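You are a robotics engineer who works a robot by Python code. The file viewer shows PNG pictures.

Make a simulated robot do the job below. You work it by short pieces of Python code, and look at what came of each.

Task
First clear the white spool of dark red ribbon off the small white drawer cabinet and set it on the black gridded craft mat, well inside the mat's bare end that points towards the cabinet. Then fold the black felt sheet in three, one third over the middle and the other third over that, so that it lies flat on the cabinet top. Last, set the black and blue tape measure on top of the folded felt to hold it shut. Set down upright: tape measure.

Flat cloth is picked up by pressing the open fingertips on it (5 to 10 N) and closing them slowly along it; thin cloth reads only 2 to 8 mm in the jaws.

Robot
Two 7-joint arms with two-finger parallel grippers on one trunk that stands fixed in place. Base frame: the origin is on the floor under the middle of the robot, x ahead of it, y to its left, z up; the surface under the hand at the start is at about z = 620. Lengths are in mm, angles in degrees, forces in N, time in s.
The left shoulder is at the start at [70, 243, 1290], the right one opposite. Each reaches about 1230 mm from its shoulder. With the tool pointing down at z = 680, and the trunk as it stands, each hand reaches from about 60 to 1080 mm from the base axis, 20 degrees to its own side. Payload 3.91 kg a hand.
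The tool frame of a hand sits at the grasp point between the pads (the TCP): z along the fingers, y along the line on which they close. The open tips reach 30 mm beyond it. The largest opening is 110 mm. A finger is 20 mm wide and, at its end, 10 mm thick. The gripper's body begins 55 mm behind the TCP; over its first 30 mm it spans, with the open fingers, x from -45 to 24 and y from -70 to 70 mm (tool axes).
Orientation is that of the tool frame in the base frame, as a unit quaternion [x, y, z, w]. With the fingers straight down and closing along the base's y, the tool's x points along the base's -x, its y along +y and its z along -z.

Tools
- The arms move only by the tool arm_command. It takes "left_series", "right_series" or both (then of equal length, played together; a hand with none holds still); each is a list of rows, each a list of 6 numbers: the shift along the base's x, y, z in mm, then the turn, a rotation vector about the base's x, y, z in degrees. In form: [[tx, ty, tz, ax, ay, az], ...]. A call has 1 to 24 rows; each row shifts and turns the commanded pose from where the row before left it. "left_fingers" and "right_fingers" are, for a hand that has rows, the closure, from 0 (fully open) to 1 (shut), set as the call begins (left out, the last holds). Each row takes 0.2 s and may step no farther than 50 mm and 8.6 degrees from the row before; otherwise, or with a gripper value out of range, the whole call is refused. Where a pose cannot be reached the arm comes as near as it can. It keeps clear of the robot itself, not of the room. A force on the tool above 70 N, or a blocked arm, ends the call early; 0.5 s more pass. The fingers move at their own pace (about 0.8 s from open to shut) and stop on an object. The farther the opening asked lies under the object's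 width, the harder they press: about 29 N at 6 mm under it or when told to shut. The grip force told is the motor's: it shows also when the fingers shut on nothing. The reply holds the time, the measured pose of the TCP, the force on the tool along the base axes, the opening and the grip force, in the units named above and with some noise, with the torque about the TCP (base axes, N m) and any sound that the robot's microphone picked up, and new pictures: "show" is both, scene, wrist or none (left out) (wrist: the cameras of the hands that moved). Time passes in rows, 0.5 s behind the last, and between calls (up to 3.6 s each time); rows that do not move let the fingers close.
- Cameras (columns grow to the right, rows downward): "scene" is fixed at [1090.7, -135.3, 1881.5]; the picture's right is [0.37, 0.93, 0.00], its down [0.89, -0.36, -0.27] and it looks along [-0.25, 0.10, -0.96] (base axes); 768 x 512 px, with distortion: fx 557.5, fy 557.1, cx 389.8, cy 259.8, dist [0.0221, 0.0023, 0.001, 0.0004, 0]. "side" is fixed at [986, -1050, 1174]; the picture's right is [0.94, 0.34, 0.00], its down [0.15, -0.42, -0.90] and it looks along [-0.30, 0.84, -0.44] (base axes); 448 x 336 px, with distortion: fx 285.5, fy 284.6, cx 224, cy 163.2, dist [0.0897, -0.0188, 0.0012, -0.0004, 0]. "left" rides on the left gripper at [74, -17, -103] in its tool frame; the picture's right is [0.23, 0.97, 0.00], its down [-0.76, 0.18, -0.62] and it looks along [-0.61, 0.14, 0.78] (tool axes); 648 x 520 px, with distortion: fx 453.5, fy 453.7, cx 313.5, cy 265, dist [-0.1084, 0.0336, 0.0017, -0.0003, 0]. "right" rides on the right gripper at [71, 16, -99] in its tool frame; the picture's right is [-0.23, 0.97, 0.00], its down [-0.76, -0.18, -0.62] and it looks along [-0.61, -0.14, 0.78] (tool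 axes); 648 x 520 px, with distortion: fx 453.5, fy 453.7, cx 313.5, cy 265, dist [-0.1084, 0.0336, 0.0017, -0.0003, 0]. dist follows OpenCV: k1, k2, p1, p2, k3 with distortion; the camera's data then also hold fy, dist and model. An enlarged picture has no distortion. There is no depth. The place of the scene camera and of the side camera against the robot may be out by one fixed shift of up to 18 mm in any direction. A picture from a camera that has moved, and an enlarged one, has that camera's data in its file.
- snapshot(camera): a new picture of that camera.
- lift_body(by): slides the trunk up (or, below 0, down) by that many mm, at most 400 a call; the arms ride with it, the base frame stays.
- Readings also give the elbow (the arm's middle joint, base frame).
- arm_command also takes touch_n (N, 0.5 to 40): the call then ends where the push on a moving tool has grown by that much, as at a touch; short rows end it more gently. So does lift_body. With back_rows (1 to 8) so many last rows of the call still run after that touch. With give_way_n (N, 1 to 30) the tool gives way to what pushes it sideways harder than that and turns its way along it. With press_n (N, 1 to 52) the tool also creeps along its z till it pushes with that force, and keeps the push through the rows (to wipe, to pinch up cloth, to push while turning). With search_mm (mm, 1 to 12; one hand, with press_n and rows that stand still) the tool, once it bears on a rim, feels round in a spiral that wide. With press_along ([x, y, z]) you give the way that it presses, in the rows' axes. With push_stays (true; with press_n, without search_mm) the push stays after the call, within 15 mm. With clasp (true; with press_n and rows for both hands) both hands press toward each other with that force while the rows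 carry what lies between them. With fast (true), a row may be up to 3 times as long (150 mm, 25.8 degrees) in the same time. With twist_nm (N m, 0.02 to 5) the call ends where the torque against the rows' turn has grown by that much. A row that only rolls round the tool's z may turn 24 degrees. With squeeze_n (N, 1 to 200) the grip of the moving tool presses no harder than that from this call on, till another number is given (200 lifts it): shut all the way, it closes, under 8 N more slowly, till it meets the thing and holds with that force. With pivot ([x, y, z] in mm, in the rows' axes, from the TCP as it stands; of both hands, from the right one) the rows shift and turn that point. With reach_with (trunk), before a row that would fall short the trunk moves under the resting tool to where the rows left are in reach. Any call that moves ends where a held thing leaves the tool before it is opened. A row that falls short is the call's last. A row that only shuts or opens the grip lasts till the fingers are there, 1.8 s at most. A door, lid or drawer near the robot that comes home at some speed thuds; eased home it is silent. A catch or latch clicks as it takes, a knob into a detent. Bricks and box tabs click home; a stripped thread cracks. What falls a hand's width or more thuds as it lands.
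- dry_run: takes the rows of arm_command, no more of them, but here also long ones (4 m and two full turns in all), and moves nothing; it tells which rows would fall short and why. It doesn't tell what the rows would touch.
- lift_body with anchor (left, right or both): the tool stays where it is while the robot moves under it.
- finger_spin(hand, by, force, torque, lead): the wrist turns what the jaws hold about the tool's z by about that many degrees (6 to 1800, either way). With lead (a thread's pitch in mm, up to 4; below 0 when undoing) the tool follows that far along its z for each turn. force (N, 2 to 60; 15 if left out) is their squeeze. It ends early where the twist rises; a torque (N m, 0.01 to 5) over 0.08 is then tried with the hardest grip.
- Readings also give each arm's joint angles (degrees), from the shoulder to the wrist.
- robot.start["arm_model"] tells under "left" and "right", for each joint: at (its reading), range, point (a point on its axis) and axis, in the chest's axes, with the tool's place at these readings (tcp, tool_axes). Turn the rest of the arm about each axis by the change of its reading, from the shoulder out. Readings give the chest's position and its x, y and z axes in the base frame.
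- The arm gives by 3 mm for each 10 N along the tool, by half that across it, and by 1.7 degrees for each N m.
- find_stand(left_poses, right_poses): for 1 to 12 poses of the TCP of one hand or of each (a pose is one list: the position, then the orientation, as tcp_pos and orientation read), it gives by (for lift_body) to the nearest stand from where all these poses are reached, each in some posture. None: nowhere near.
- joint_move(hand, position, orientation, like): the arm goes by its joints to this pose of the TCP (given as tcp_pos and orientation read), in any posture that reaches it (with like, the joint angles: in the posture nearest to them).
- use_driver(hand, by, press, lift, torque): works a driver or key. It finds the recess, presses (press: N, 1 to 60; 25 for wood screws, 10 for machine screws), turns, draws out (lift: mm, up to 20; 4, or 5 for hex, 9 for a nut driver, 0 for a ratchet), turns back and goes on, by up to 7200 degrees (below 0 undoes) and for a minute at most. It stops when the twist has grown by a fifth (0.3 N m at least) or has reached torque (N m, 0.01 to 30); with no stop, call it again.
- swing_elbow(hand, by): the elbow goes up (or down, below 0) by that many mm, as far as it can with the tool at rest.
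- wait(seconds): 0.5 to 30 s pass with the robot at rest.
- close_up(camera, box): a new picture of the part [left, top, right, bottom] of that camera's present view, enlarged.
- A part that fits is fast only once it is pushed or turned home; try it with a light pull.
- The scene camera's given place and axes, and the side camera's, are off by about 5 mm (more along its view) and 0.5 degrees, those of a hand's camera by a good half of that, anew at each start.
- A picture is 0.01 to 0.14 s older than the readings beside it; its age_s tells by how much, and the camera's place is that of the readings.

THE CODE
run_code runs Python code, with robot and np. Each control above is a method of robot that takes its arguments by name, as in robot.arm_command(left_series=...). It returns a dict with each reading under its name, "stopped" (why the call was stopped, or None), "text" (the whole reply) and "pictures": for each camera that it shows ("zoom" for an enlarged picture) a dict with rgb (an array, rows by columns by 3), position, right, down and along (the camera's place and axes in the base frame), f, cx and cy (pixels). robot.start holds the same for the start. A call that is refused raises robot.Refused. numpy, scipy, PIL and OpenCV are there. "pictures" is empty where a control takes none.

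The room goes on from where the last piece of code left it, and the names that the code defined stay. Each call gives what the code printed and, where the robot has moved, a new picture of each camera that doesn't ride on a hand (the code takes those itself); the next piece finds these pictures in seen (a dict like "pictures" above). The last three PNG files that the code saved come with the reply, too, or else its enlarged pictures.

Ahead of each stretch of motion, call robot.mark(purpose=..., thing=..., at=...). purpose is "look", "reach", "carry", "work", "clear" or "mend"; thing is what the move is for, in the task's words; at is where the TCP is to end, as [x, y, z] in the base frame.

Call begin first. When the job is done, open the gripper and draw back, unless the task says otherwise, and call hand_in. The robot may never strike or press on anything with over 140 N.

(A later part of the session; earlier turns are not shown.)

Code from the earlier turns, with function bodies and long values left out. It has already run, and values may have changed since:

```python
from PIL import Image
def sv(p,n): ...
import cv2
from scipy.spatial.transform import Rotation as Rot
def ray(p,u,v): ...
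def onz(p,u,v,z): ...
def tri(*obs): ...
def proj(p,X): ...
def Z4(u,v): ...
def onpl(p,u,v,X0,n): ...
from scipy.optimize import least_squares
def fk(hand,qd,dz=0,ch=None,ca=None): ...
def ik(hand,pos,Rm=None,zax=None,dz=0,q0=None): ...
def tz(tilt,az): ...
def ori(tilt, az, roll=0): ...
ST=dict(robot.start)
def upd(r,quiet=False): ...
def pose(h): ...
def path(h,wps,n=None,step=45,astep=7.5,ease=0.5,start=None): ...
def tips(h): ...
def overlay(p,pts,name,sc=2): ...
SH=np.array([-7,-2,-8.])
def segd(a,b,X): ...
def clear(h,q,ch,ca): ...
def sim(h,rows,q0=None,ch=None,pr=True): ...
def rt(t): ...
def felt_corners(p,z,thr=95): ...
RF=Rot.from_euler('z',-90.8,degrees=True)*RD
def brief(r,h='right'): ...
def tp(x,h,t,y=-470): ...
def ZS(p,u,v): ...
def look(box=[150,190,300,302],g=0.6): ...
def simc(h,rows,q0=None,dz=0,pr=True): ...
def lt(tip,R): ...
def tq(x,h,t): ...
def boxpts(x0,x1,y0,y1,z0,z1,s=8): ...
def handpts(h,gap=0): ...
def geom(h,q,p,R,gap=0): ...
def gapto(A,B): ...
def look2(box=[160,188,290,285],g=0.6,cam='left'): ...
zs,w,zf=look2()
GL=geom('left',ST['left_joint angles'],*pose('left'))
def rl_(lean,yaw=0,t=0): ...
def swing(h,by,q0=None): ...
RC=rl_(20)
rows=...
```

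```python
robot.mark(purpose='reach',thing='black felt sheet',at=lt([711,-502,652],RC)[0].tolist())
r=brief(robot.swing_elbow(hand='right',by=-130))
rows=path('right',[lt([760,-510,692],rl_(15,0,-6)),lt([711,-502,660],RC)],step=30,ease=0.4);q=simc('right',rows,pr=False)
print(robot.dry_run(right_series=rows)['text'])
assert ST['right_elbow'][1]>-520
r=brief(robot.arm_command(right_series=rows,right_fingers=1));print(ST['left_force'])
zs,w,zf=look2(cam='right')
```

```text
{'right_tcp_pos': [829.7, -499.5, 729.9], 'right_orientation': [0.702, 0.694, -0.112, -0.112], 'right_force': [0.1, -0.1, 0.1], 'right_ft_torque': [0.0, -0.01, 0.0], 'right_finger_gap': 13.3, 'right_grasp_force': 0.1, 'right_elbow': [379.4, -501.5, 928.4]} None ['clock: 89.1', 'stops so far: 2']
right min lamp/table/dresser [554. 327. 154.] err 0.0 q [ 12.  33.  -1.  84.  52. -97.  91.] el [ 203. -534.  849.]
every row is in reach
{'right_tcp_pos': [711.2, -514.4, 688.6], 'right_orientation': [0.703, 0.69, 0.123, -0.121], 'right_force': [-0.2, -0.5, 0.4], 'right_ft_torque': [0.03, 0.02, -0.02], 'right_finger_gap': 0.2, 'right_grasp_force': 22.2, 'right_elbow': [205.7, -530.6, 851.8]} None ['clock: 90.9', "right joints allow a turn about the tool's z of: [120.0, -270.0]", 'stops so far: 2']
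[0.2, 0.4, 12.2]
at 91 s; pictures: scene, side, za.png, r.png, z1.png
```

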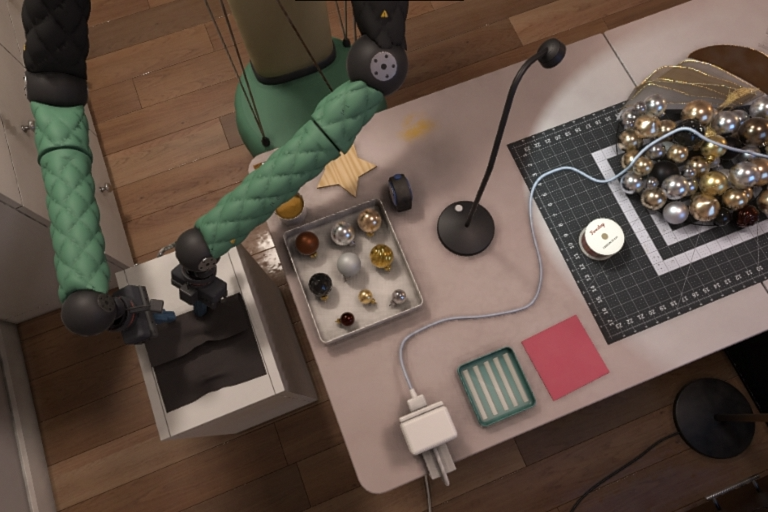

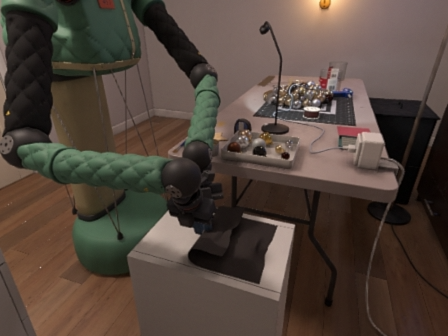

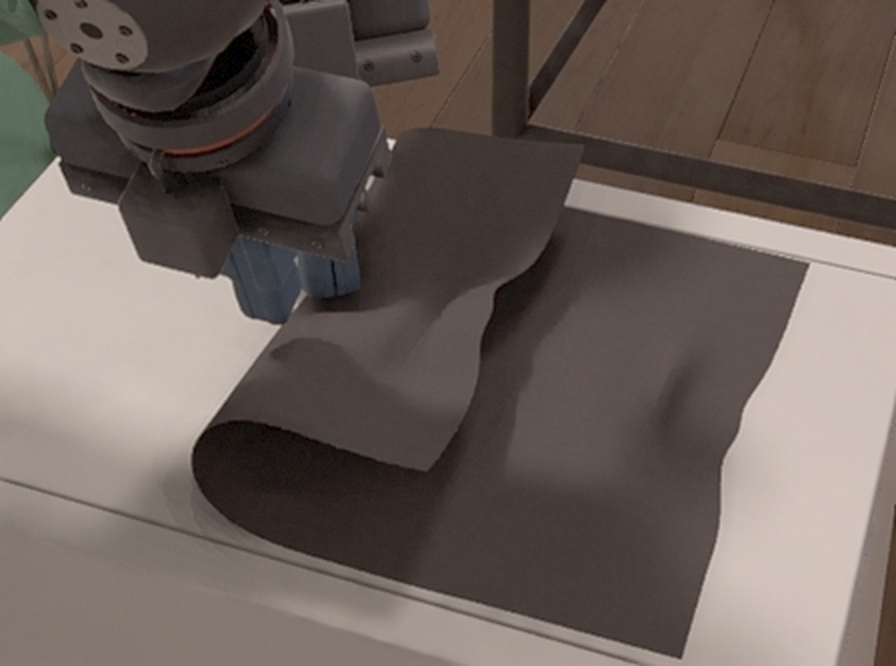

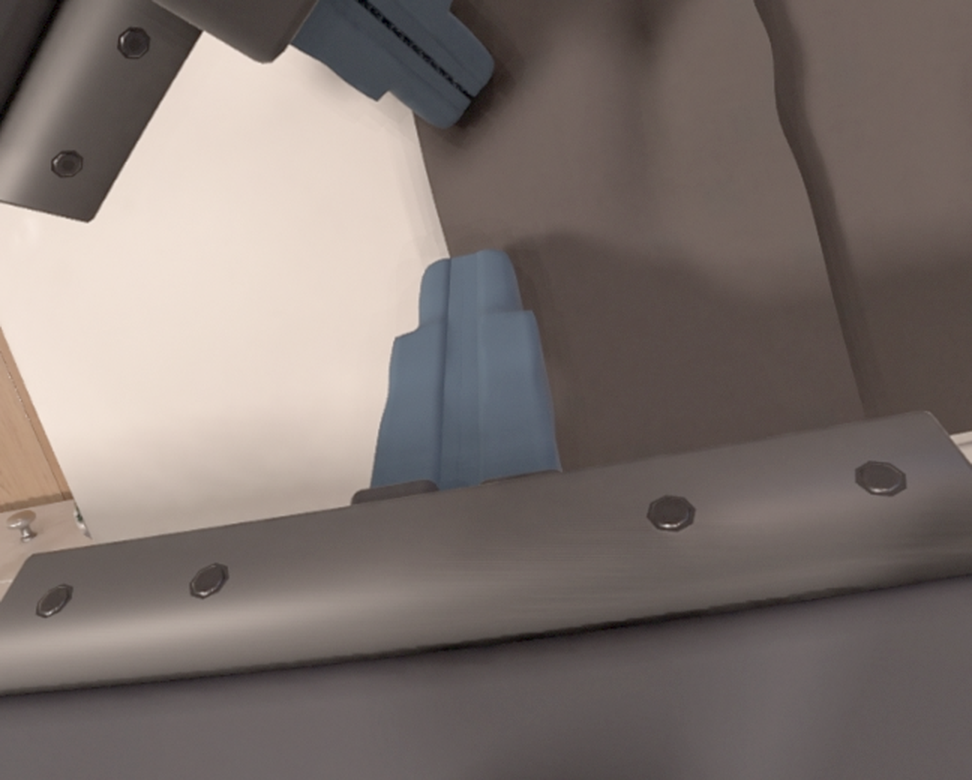

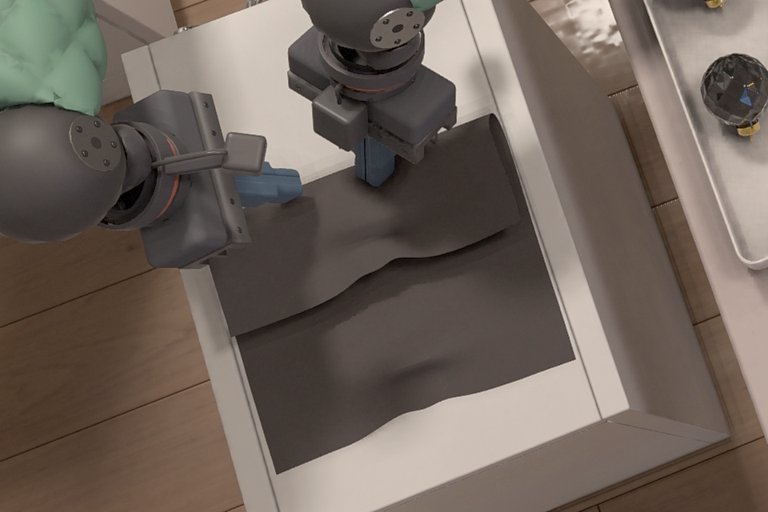

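```python
robot.mark(purpose='work',thing='black felt sheet',at=lt([712,-565,625],RC)[0].tolist())
r=brief(robot.arm_command(right_series=[[0.4,1.5,-9,0,0,0]]*3+[[0,0,-2.5,0,0,0]]*6,touch_n=4))
assert r['stopped'] and r['right_tcp_pos'][2]<660
w0=robot.snapshot(camera='right')['pictures']['right'];Image.fromarray((255*(w0['rgb']/255.)**0.6).astype(np.uint8)).save('l.png')
r=brief(robot.arm_command(right_series=[[0]*6]*2+[[0,-6,0,0,0,0]]*5,press_n=4,press_along=[0,0,-1]));print(ST['left_force'])
zs,w,zf=look2(cam='right')
```

```text
{'right_tcp_pos': [714.6, -508.9, 653.3], 'right_orientation': [0.703, 0.69, 0.122, -0.121], 'right_force': [0.3, 0.5, 1.4], 'right_ft_torque': [0.03, 0.02, -0.02], 'right_finger_gap': 0.2, 'right_grasp_force': 22.2, 'right_elbow': [206.6, -521.8, 844.3]} stopped in row 9 (right hand): the force on the tool changed by as much as was asked; the commanded pose now lies on the row's line, as far along as the tool got ['clock: 93.6', "right joints allow a turn about the tool's z of: [120.0, -270.0]", 'stops so far: 2', "stopped in row 9 (right hand): the force on the tool changed by as much as was asked; the commanded pose now lies on the row's line, as far along as the tool got"]
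{'right_tcp_pos': [713.8, -538.3, 652.8], 'right_orientation': [0.701, 0.691, 0.124, -0.124], 'right_force': [0.2, 3.1, 4.3], 'right_ft_torque': [0.09, 0.03, -0.01], 'right_finger_gap': 0.2, 'right_grasp_force': 22.6, 'right_elbow': [211.1, -532.6, 852.6]} None ['clock: 95.4', "right joints allow a turn about the tool's z of: [130.0, -260.0]", 'stops so far: 2']
[1.8, -0.6, 11.7]
at 95 s; pictures: scene, side, za.png, r.png, z1.png
```

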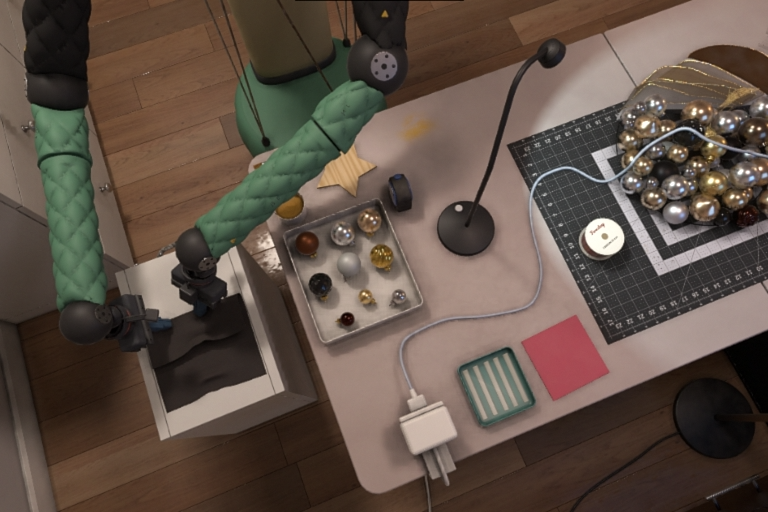

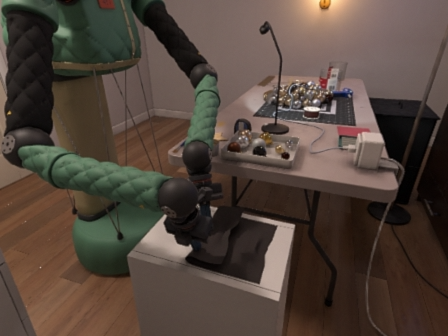

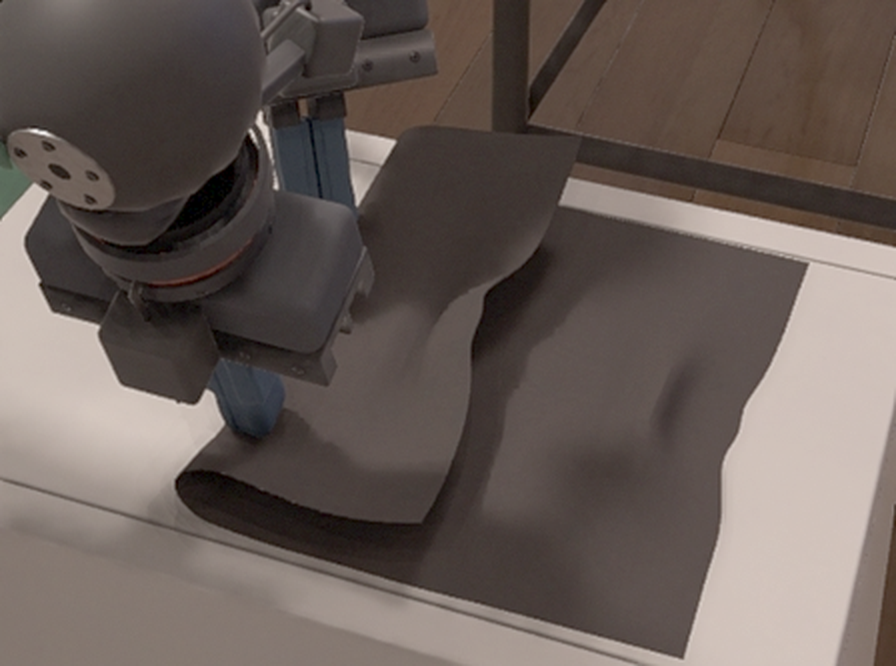

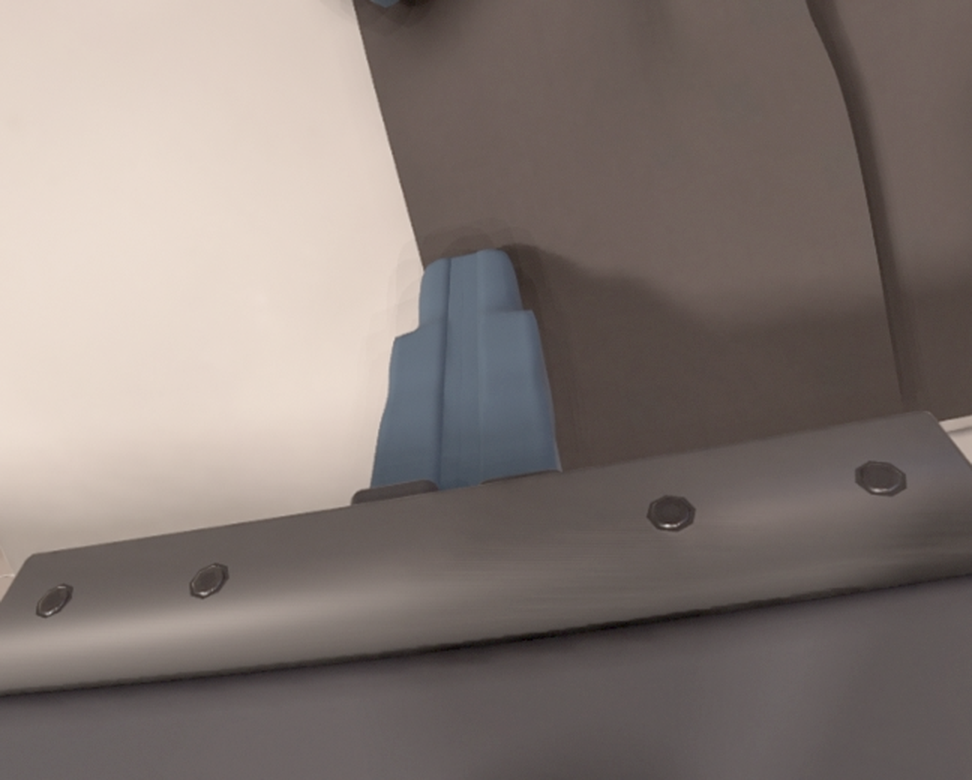

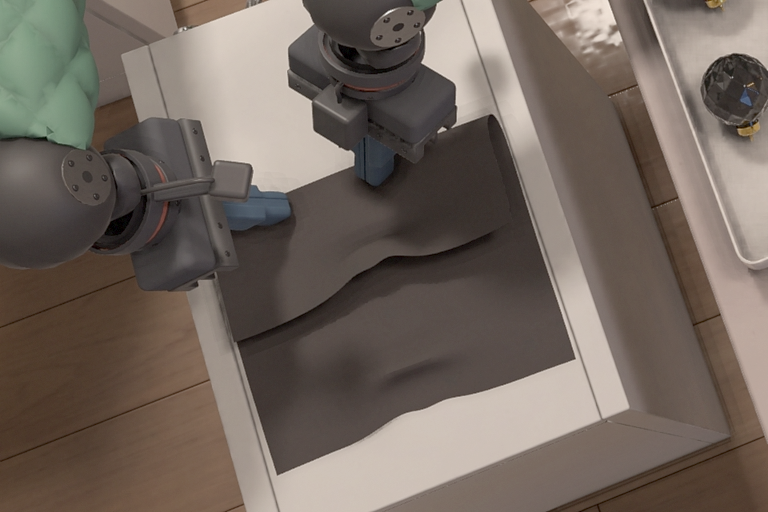

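```python
r=brief(robot.arm_command(right_series=[[-0.7,-6.6,0,0,0,0]]*5,press_n=4,press_along=[0,0,-1]))
r=brief(robot.arm_command(right_series=[[0]*6]*3,press_n=12,press_along=[0,0,-1],push_stays=True))
rows=[[0]*6]*2+[[-1,7,0,0,0,0]]*3+[[0,7,0,0,0,0]]*9
simc('left',rows,pr=False)
```

```text
{'right_tcp_pos': [710.6, -571.0, 653.1], 'right_orientation': [0.701, 0.691, 0.124, -0.124], 'right_force': [0.2, 3.5, 4.1], 'right_ft_torque': [0.14, -0.04, -0.03], 'right_finger_gap': 0.2, 'right_grasp_force': 22.8, 'right_elbow': [210.9, -543.4, 860.5]} None ['clock: 96.9', "right joints allow a turn about the tool's z of: [130.0, -260.0]", 'stops so far: 2']
{'right_tcp_pos': [710.0, -571.1, 654.6], 'right_orientation': [0.701, 0.691, 0.125, -0.124], 'right_force': [-1.0, 3.9, 10.9], 'right_mean force': [-0.76, 3.75, 8.94], 'right_still pressing with': 12, 'right_ft_torque': [0.15, 0.01, 0.0], 'right_finger_gap': 0.2, 'right_grasp_force': 22.6, 'right_elbow': [209.9, -542.3, 859.9]} None ['clock: 97.7', "right joints allow a turn about the tool's z of: [130.0, -260.0]", 'stops so far: 2']
left min lamp/table/dresser [191.  66. 692.] err 0.0 q [ 51.  -3. -90.  68.  39. -52.  29.] el [486. 176. 953.]
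at 98 s; pictures: scene, side
```

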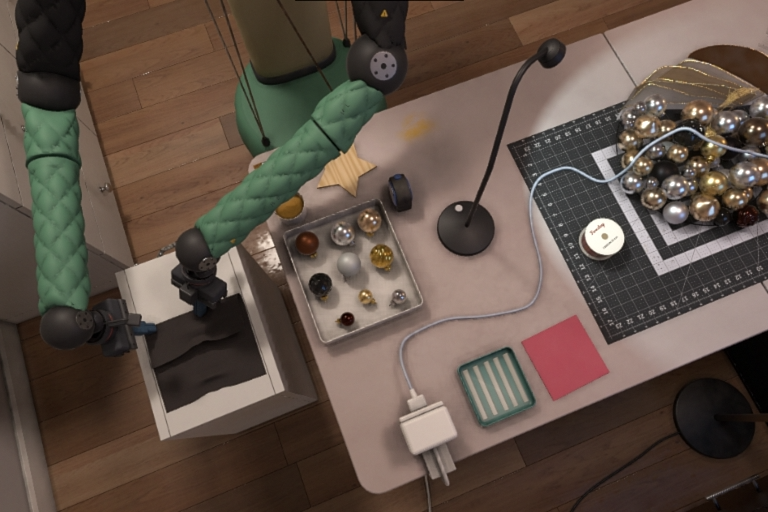

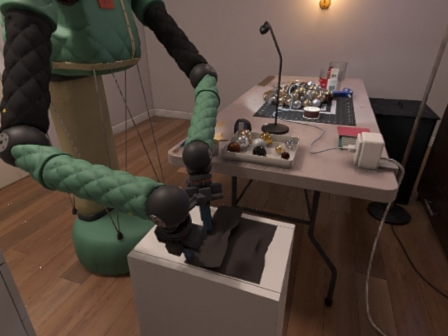

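```python
p,R=pose('left');tip=p+30*R.as_matrix()[:,2];print(tip)
RL2=ori(18,-52)
rows=[[0]*6]*2+path('left',[lt([tip[0]-3.5,-367,tip[2]-1.3],RL2)],n=12,ease=0.2)
simc('left',rows,pr=False)
robot.mark(purpose='work',thing='black felt sheet',at=lt([tip[0]-3.5,-367,tip[2]-1.3],RL2)[0].tolist())
r=brief(robot.arm_command(left_series=rows,press_n=4,press_along=[0,0,-1]),'left');print(ST['right_force'])
zs,w,zf=look2(cam='left')
```

```text
[ 714.6 -452.2  626.3]
left min lamp/table/dresser [196.  87. 692.] err 0.0 q [ 53.  -7. -90.  63.  47. -61.  24.] el [493. 142. 969.]
{'left_tcp_pos': [705.2, -360.2, 653.1], 'left_orientation': [0.433, 0.888, -0.068, 0.14], 'left_force': [-1.1, -3.3, 3.0], 'left_ft_torque': [-0.08, 0.0, 0.0], 'left_finger_gap': 0.0, 'left_grasp_force': 0.1, 'left_elbow': [492.6, 145.2, 963.0]} None ['clock: 100.9', "left joints allow a turn about the tool's z of: [210.0, -140.0]", 'stops so far: 2']
[-2.1, 4.2, 12.7]
at 101 s; pictures: scene, side, za.png, r.png, z1.png
```

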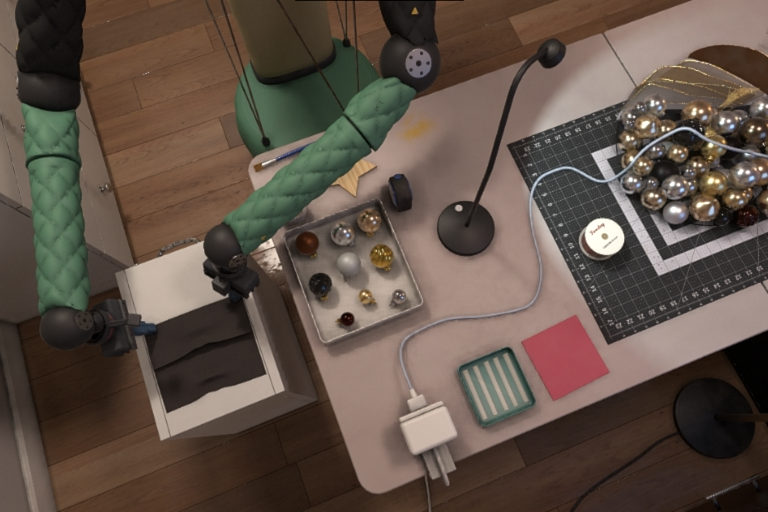

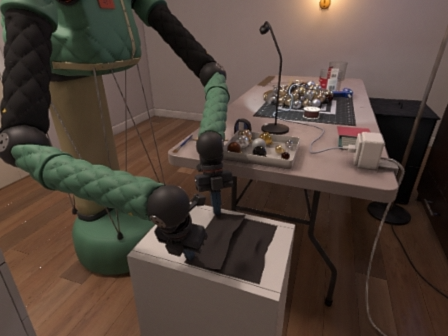

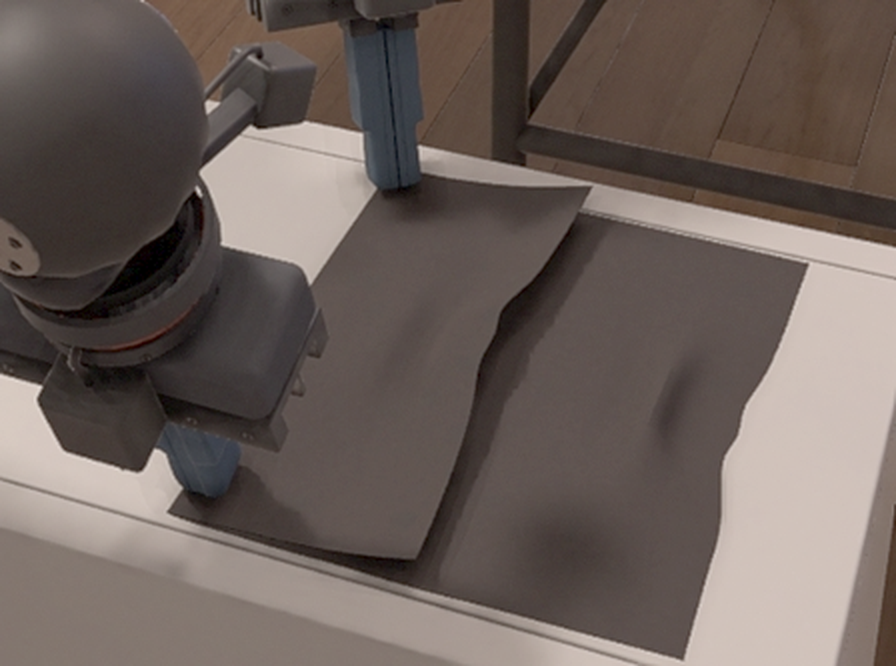

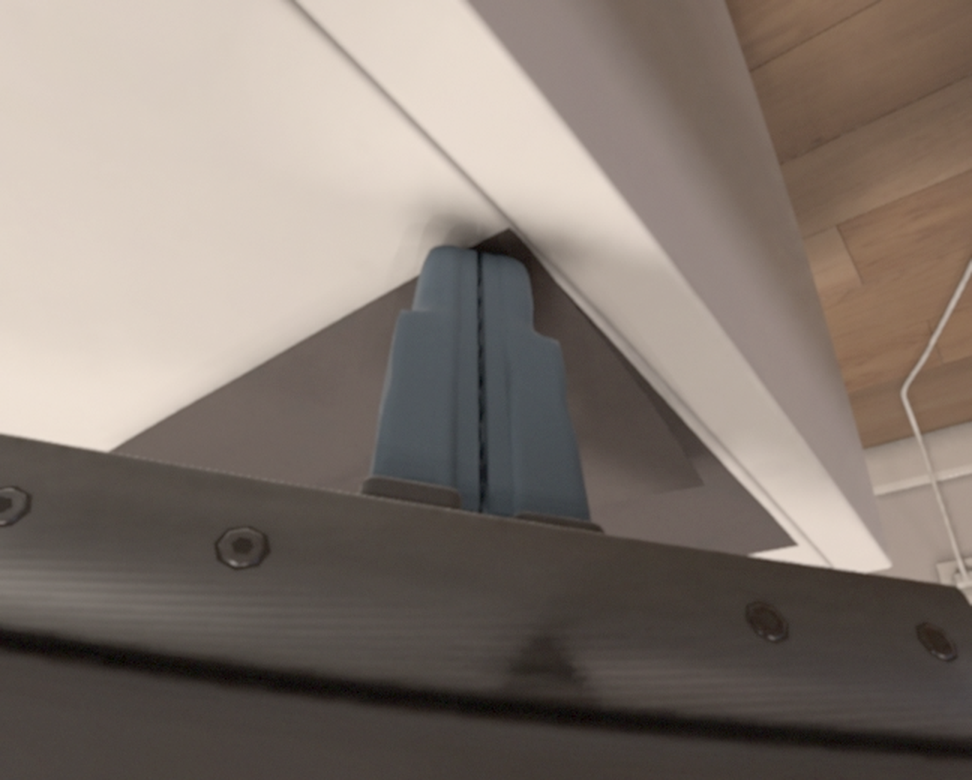

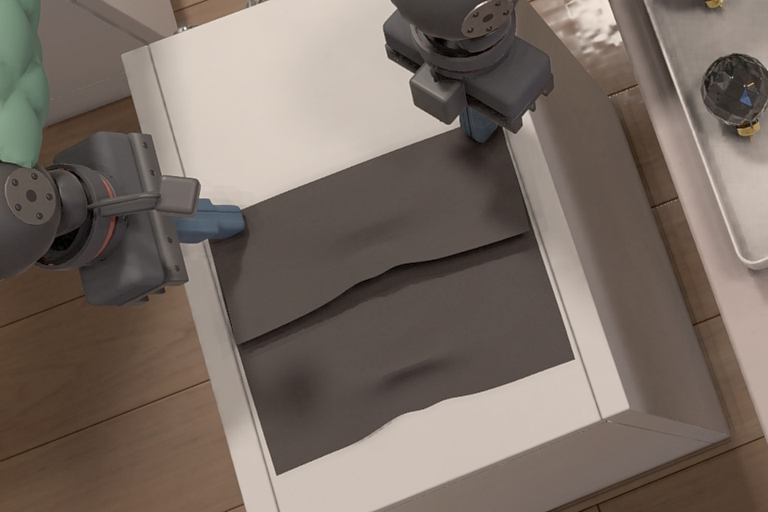

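```python
print('fold',onz(zf,250,205,630)+SH,onz(zf,455,128,630)+SH,'edge',tri((zf,237,344),ZS(zs,417,559))[0]+SH,tri((zf,527,233),ZS(zs,591,186))[0]+SH,'far',onz(zf,277,473,630)+SH,onz(zf,410,411,632)+SH,onz(zf,574,359,630)+SH)
rows=path('right',[lt([714,-560,655],RC),lt([780,-520,680],rl_(10)),tp(862,30,0,-468)],step=35,ease=0.4);simc('right',rows,pr=False)
print(len(rows),robot.dry_run(right_series=rows)['text'])
robot.mark(purpose='reach',thing='black felt sheet',at=[862,-468,651])
r=brief(robot.arm_command(right_series=rows[:3]+rows[3:],right_fingers=1) if False else robot.arm_command(right_series=rows[:3]))
r=brief(robot.arm_command(right_series=rows[3:],right_fingers=0.6))
zs,w,zf=look2(cam='right')
g=cv2.cvtColor(w['rgb'],cv2.COLOR_RGB2GRAY).astype(float)
for v in (10,60,110,140):
    u=np.argmax(np.diff(cv2.GaussianBlur(g,(5,5),1)[v,300:480]))+300.5; print(v,u,onz(w,u,v,622))
```

```text
fold [ 699.8 -544.7  622. ] [ 700.9 -384.6  622. ] edge [ 798.2 -577.3  632.7] [ 799.4 -356.1  638.3] far [ 894.8 -579.   622. ] [ 889.1 -477.1  624. ] [ 898.1 -355.6  622. ]
right min lamp/table/dresser [515. 271. 125.] err 0.0 q [ 32.  27. -18.  66.  31. -92.  94.] el [ 354. -477.  892.]
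10 every row is in reach
{'right_tcp_pos': [725.0, -564.2, 688.8], 'right_orientation': [0.705, 0.694, 0.104, -0.105], 'right_force': [0.0, 0.2, 0.4], 'right_ft_torque': [-0.05, 0.01, 0.02], 'right_finger_gap': 0.2, 'right_grasp_force': 22.8, 'right_elbow': [221.0, -548.5, 867.5]} None ['clock: 101.9', "right joints allow a turn about the tool's z of: [150.0, -270.0]", 'stops so far: 2']
{'right_tcp_pos': [862.8, -467.2, 675.3], 'right_orientation': [0.713, 0.701, -0.002, 0.002], 'right_force': [0.3, 0.6, -0.5], 'right_ft_torque': [-0.02, 0.01, 0.02], 'right_finger_gap': 44.3, 'right_grasp_force': 0.1, 'right_elbow': [354.3, -473.9, 887.8]} None ['clock: 103.7', "right joints allow a turn about the tool's z of: [90.0, -280.0]", 'stops so far: 2']
10 389.5 [ 896.2 -423.2  622. ]
60 391.5 [ 894.5 -438.2  622. ]
110 389.5 [ 891.3 -454.5  622. ]
140 394.5 [ 891.4 -465.8  622. ]
at 104 s; pictures: scene, side, za.png, r.png, z1.png
```

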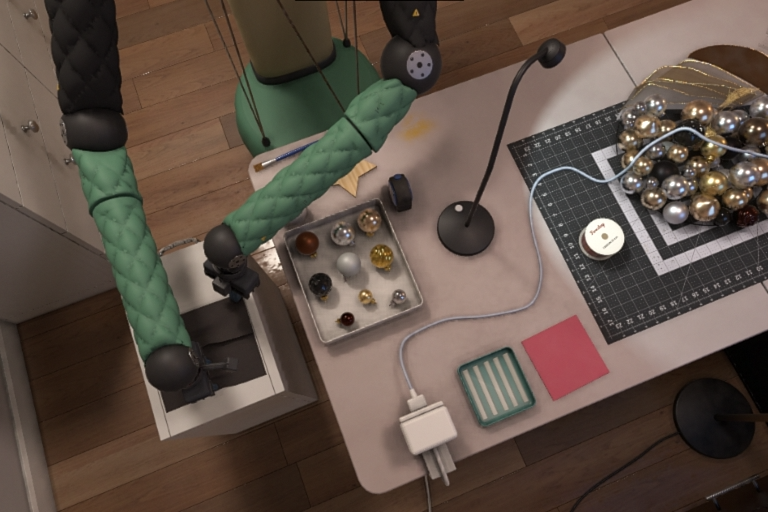

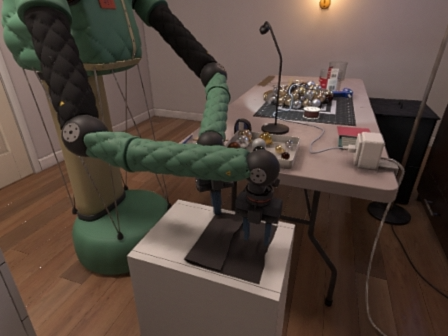

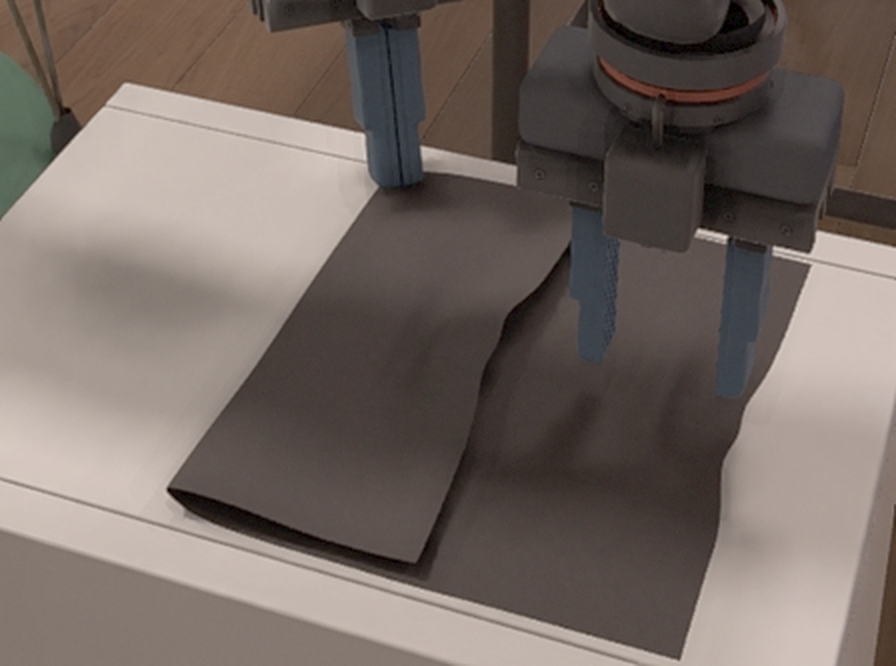

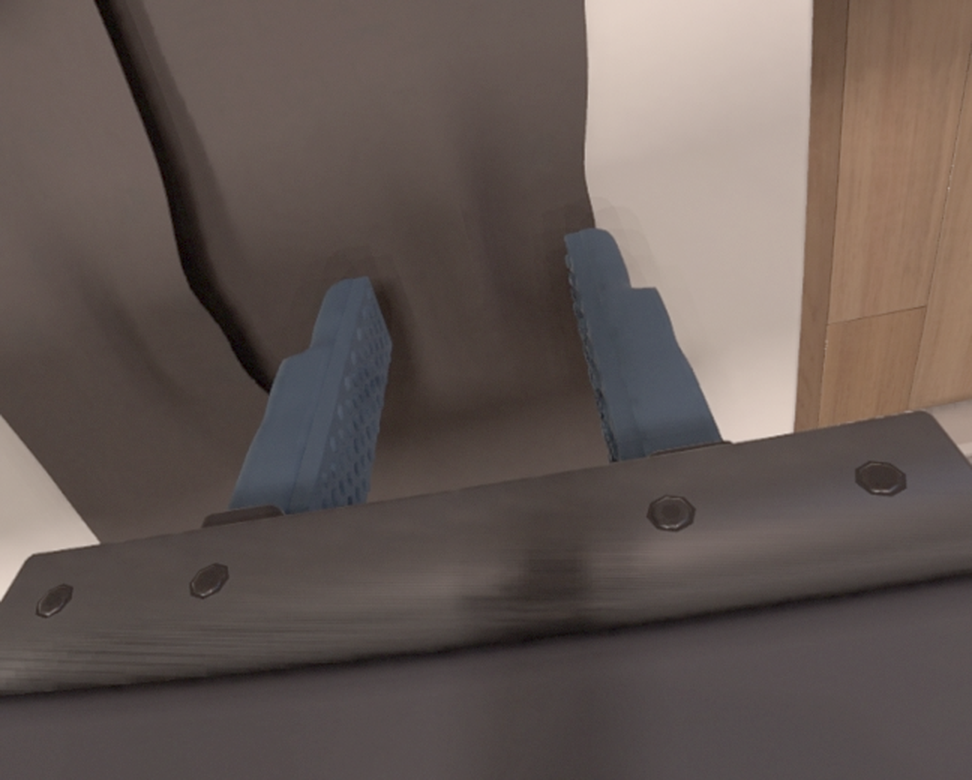

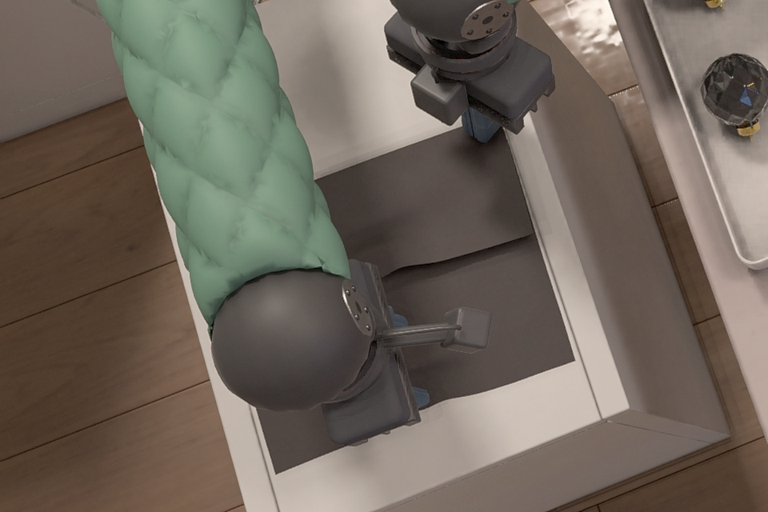

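```python
SB=lt([805,-305,785],ori(20,-58))
rowsL=path('left',[lt([713,-360,690],RL2),SB],step=35,ease=0.4);simc('left',rowsL,pr=False)
rowsR=path('right',[([861,-468,659],RF)],n=len(rowsL),ease=0.4)
print(len(rowsL),robot.dry_run(left_series=rowsL,right_series=rowsR)['text'])
r=brief(robot.arm_command(left_series=rowsL,right_series=rowsR))
zs,w,zf=look2(cam='right')
```

```text
left min lamp/table/dresser [ 82. 100. 762.] err 0.0 q [ 62.   1. -82.  72.  56. -68.  12.] el [ 551.  216. 1038.]
8 every row is in reach
{'right_tcp_pos': [858.4, -468.7, 658.2], 'right_orientation': [0.713, 0.701, -0.001, 0.002], 'right_force': [-0.1, 1.0, -0.4], 'right_ft_torque': [-0.02, -0.03, -0.01], 'right_finger_gap': 44.3, 'right_grasp_force': 0.0, 'right_elbow': [352.8, -472.0, 886.2]} None ['clock: 105.7', "left joints allow a turn about the tool's z of: [190.0, -180.0]", "right joints allow a turn about the tool's z of: [110.0, -280.0]", 'stops so far: 2']
at 106 s; pictures: scene, side, za.png, r.png, z1.png
```

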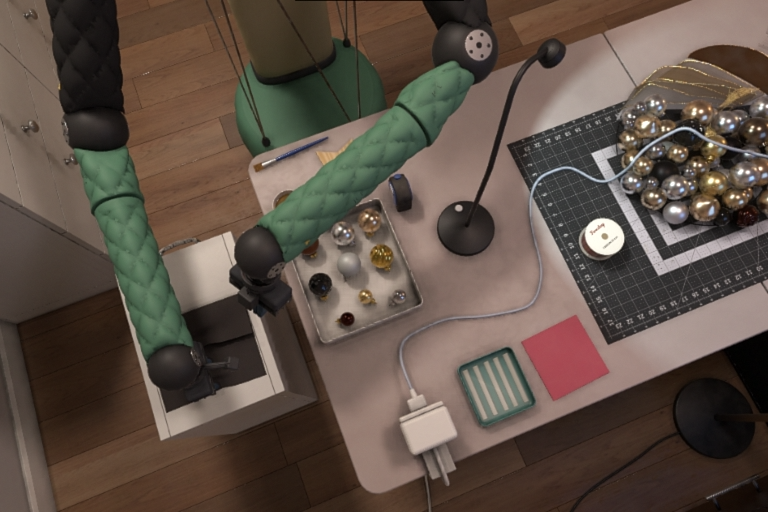

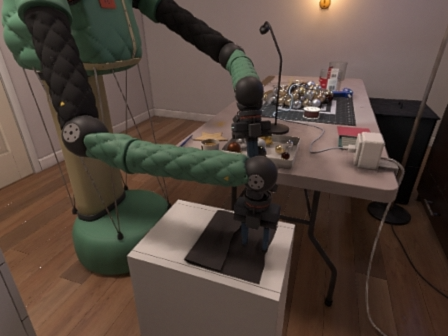

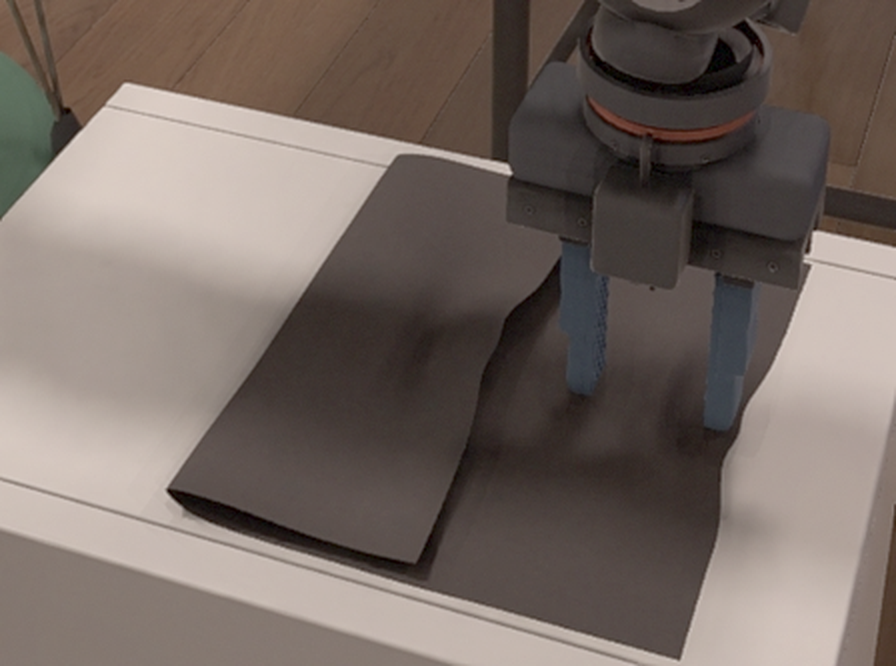

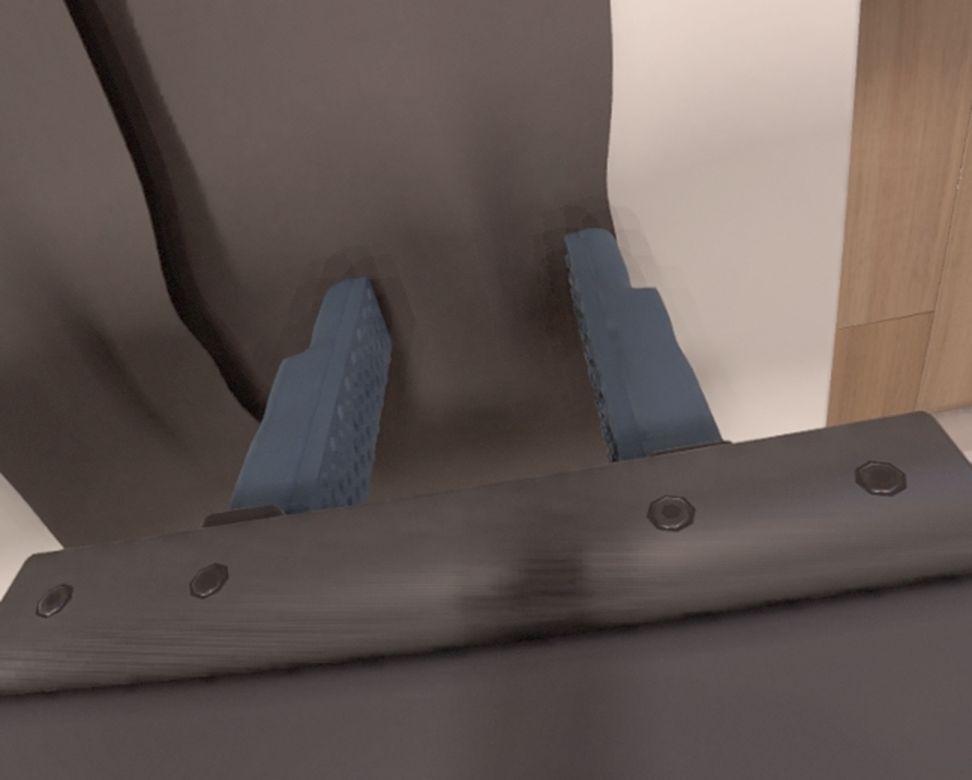

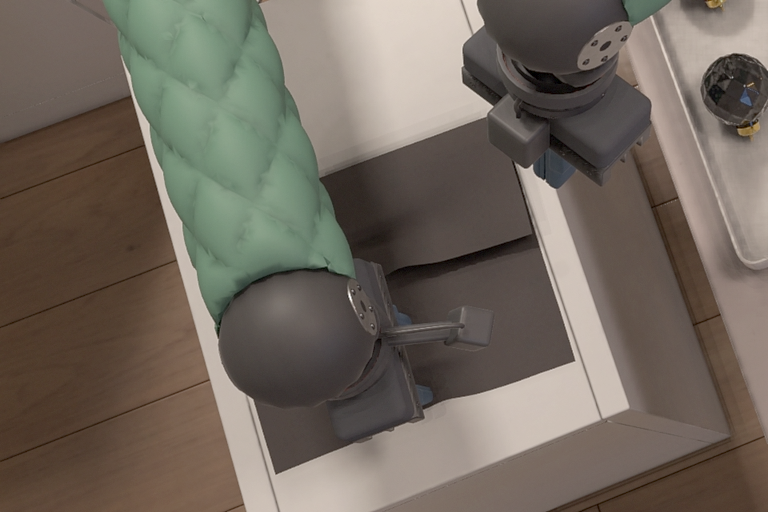

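```python
r=brief(robot.arm_command(right_series=[[0.3,0,-2.5,0,0,0]]*6,touch_n=4))
assert r['stopped'] and 648<r['right_tcp_pos'][2]<654
robot.mark(purpose='work',thing='black felt sheet',at=[860,-468,651])
r=brief(robot.arm_command(right_series=[[0]*6]*4,press_n=7,push_stays=True))
r=brief(robot.arm_command(right_series=[[0]*6]*10,press_n=7,right_fingers=1,squeeze_n=7.5))
zs,w,zf=look2(cam='right')
```

```text
{'right_tcp_pos': [860.7, -468.4, 652.5], 'right_orientation': [0.713, 0.701, -0.001, 0.001], 'right_force': [-0.2, 0.8, 0.6], 'right_ft_torque': [0.03, 0.0, 0.01], 'right_finger_gap': 44.3, 'right_grasp_force': 0.3, 'right_elbow': [351.3, -469.0, 887.0]} stopped in row 5 (right hand): the force on the tool changed by as much as was asked; the commanded pose now lies on the row's line, as far along as the tool got ['clock: 107.1', "right joints allow a turn about the tool's z of: [110.0, -280.0]", 'stops so far: 2', "stopped in row 5 (right hand): the force on the tool changed by as much as was asked; the commanded pose now lies on the row's line, as far along as the tool got"]
{'right_tcp_pos': [861.2, -468.5, 652.3], 'right_orientation': [0.713, 0.701, -0.001, 0.001], 'right_force': [-1.5, 0.4, 9.1], 'right_mean force': [-1.02, 0.36, 5.68], 'right_still pressing with': 7, 'right_ft_torque': [0.04, 0.1, -0.02], 'right_finger_gap': 44.3, 'right_grasp_force': 0.2, 'right_elbow': [350.9, -466.2, 885.7]} None ['clock: 108.1', "right joints allow a turn about the tool's z of: [110.0, -280.0]", 'stops so far: 2']
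{'right_tcp_pos': [861.6, -469.9, 651.2], 'right_orientation': [0.713, 0.702, 0.002, 0.0], 'right_force': [1.0, 1.3, 5.9], 'right_mean force': [0.46, 0.39, 6.89], 'right_ft_torque': [0.04, -0.01, 0.01], 'right_finger_gap': 2.7, 'right_grasp_force': 9.4, 'right_elbow': [350.9, -466.2, 885.7]} None ['clock: 113.5', "right joints allow a turn about the tool's z of: [110.0, -280.0]", 'stops so far: 2']
at 114 s; pictures: scene, side, za.png, r.png, z1.png
```

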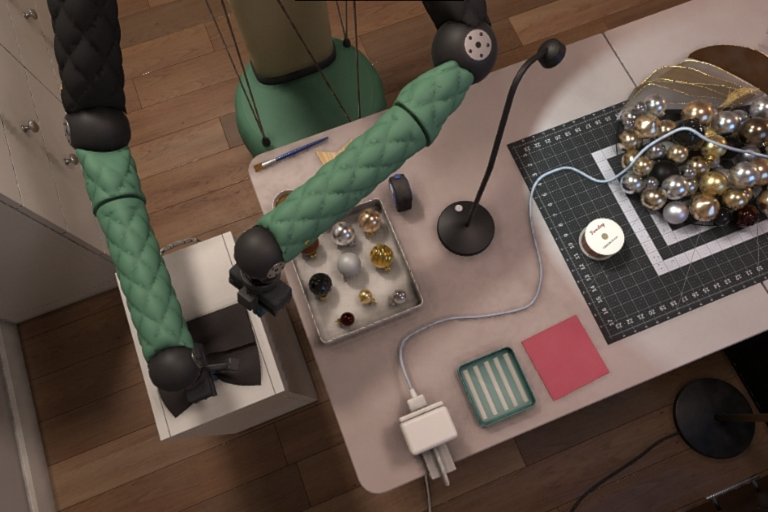

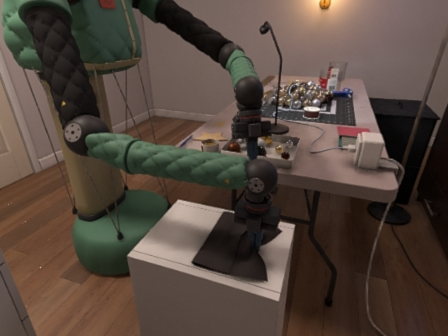

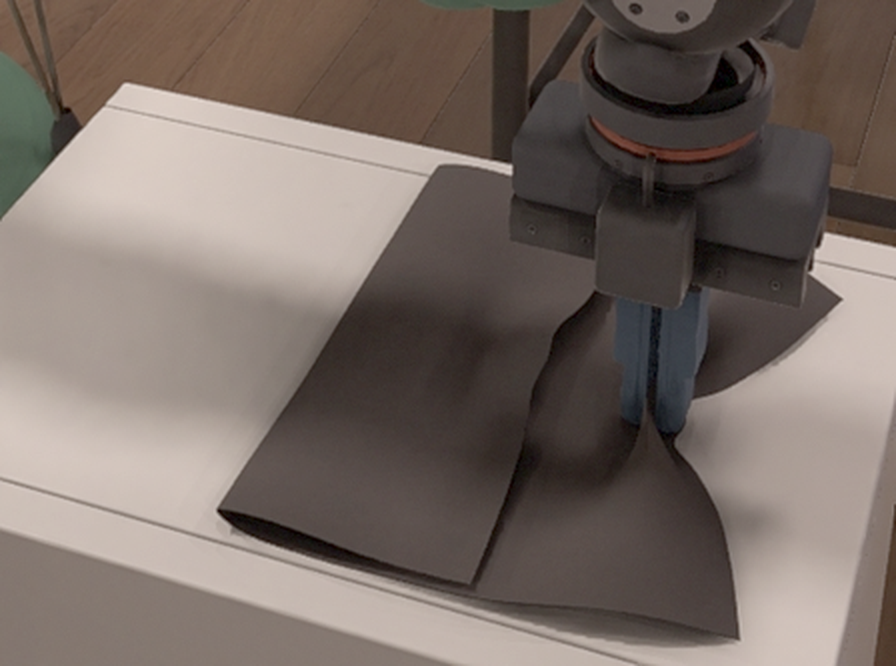

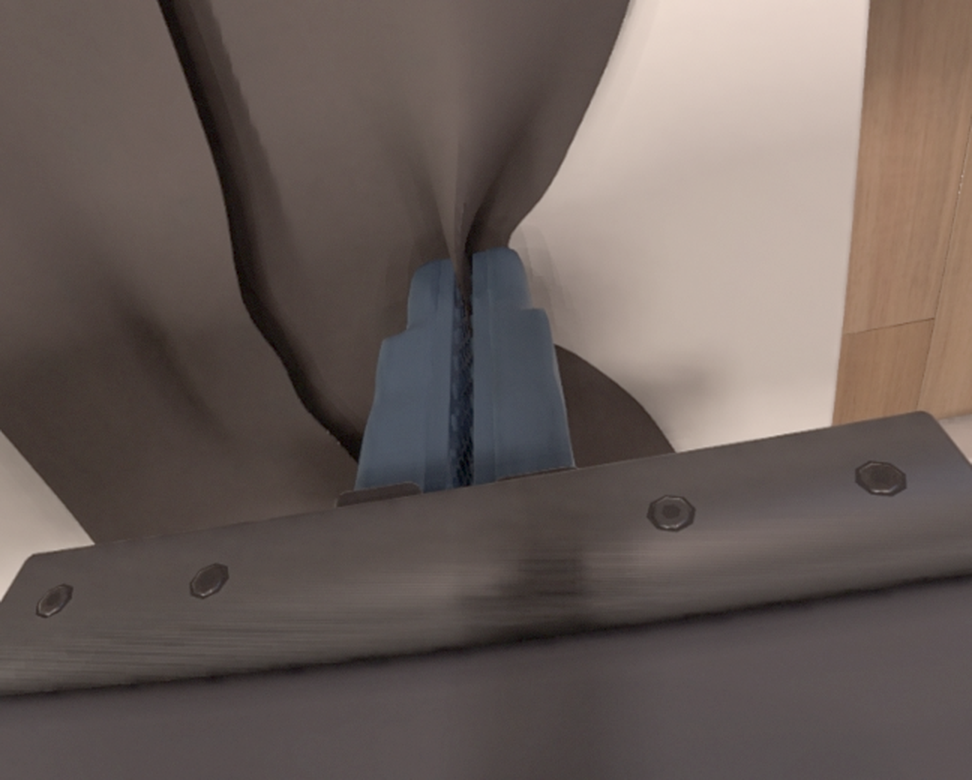

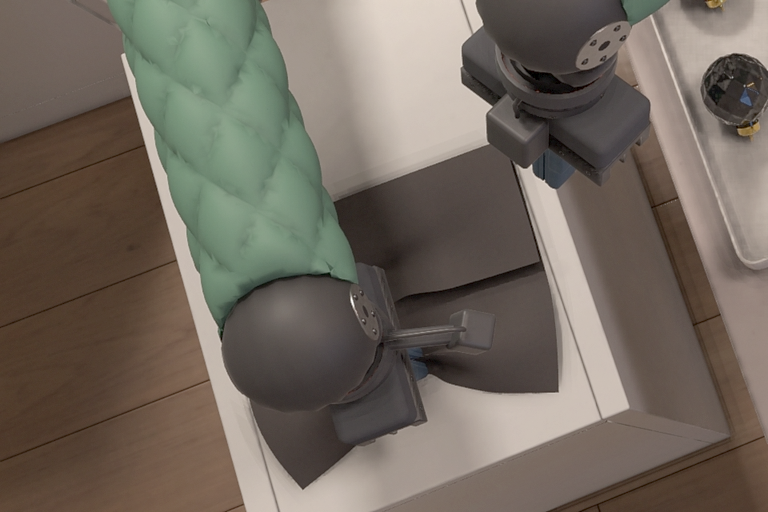

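```python
print('foldA',onz(zf,335,201,640)+SH,onz(zf,487,145,640)+SH,'flap1 corner',onz(zf,539,262,638)+SH,onpl(*ZS(zs,474,584),np.array([0,-577,0]),np.array([0,1,0]))+SH)
def tq(x,h,t): return tp(x,h,t,-469)
rows=[[0]*6]*2+path('right',[tq(859,20,12),tq(846,39,30),tq(824,45,50),tq(799,27,66)],step=20,astep=6.5,ease=0.3)
print(len(rows),robot.dry_run(right_series=rows)['text']); simc('right',rows,pr=False)
GL=geom('left',ST['left_joint angles'],*pose('left'));p,R=pose('right');q=np.array(ST['right_joint angles']);gs=[]
for row in rows:
    q=sim('right',[row],q0=q,pr=False);p=p+row[:3];R=Rot.from_rotvec(np.radians(row[3:]))*R;gs.append(gapto(geom('right',q,p,R),GL))
print(np.min(gs,0)); assert np.min(gs)>25
robot.mark(purpose='work',thing='black felt sheet',at=tq(799,27,66)[0].tolist())
r=brief(robot.arm_command(right_series=rows,right_fingers=1,squeeze_n=15))
zs,w,zf=look2(cam='left')
```

```text
foldA [ 723.6 -482.   632. ] [ 725.4 -364.2  632. ] flap1 corner [ 822.9 -355.8  630. ] [ 820.  -579.   630.3]
16 every row is in reach
right min lamp/table/dresser [511. 243. 215.] err 0.0 q [ -2.  24.  -1.  91.  20. -22.  95.] el [  92. -465.  794.]
[ 51  89 161]
{'right_tcp_pos': [770.6, -467.8, 657.2], 'right_orientation': [0.598, 0.59, 0.387, 0.381], 'right_force': [-0.5, 0.4, 0.1], 'right_ft_torque': [0.04, 0.02, -0.02], 'right_finger_gap': 2.4, 'right_grasp_force': 14.1, 'right_elbow': [94.8, -464.1, 795.8]} None ['clock: 117.1', "right joints allow a turn about the tool's z of: [120.0, -360.0]", 'stops so far: 2']
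at 117 s; pictures: scene, side, za.png, r.png, z1.png
```

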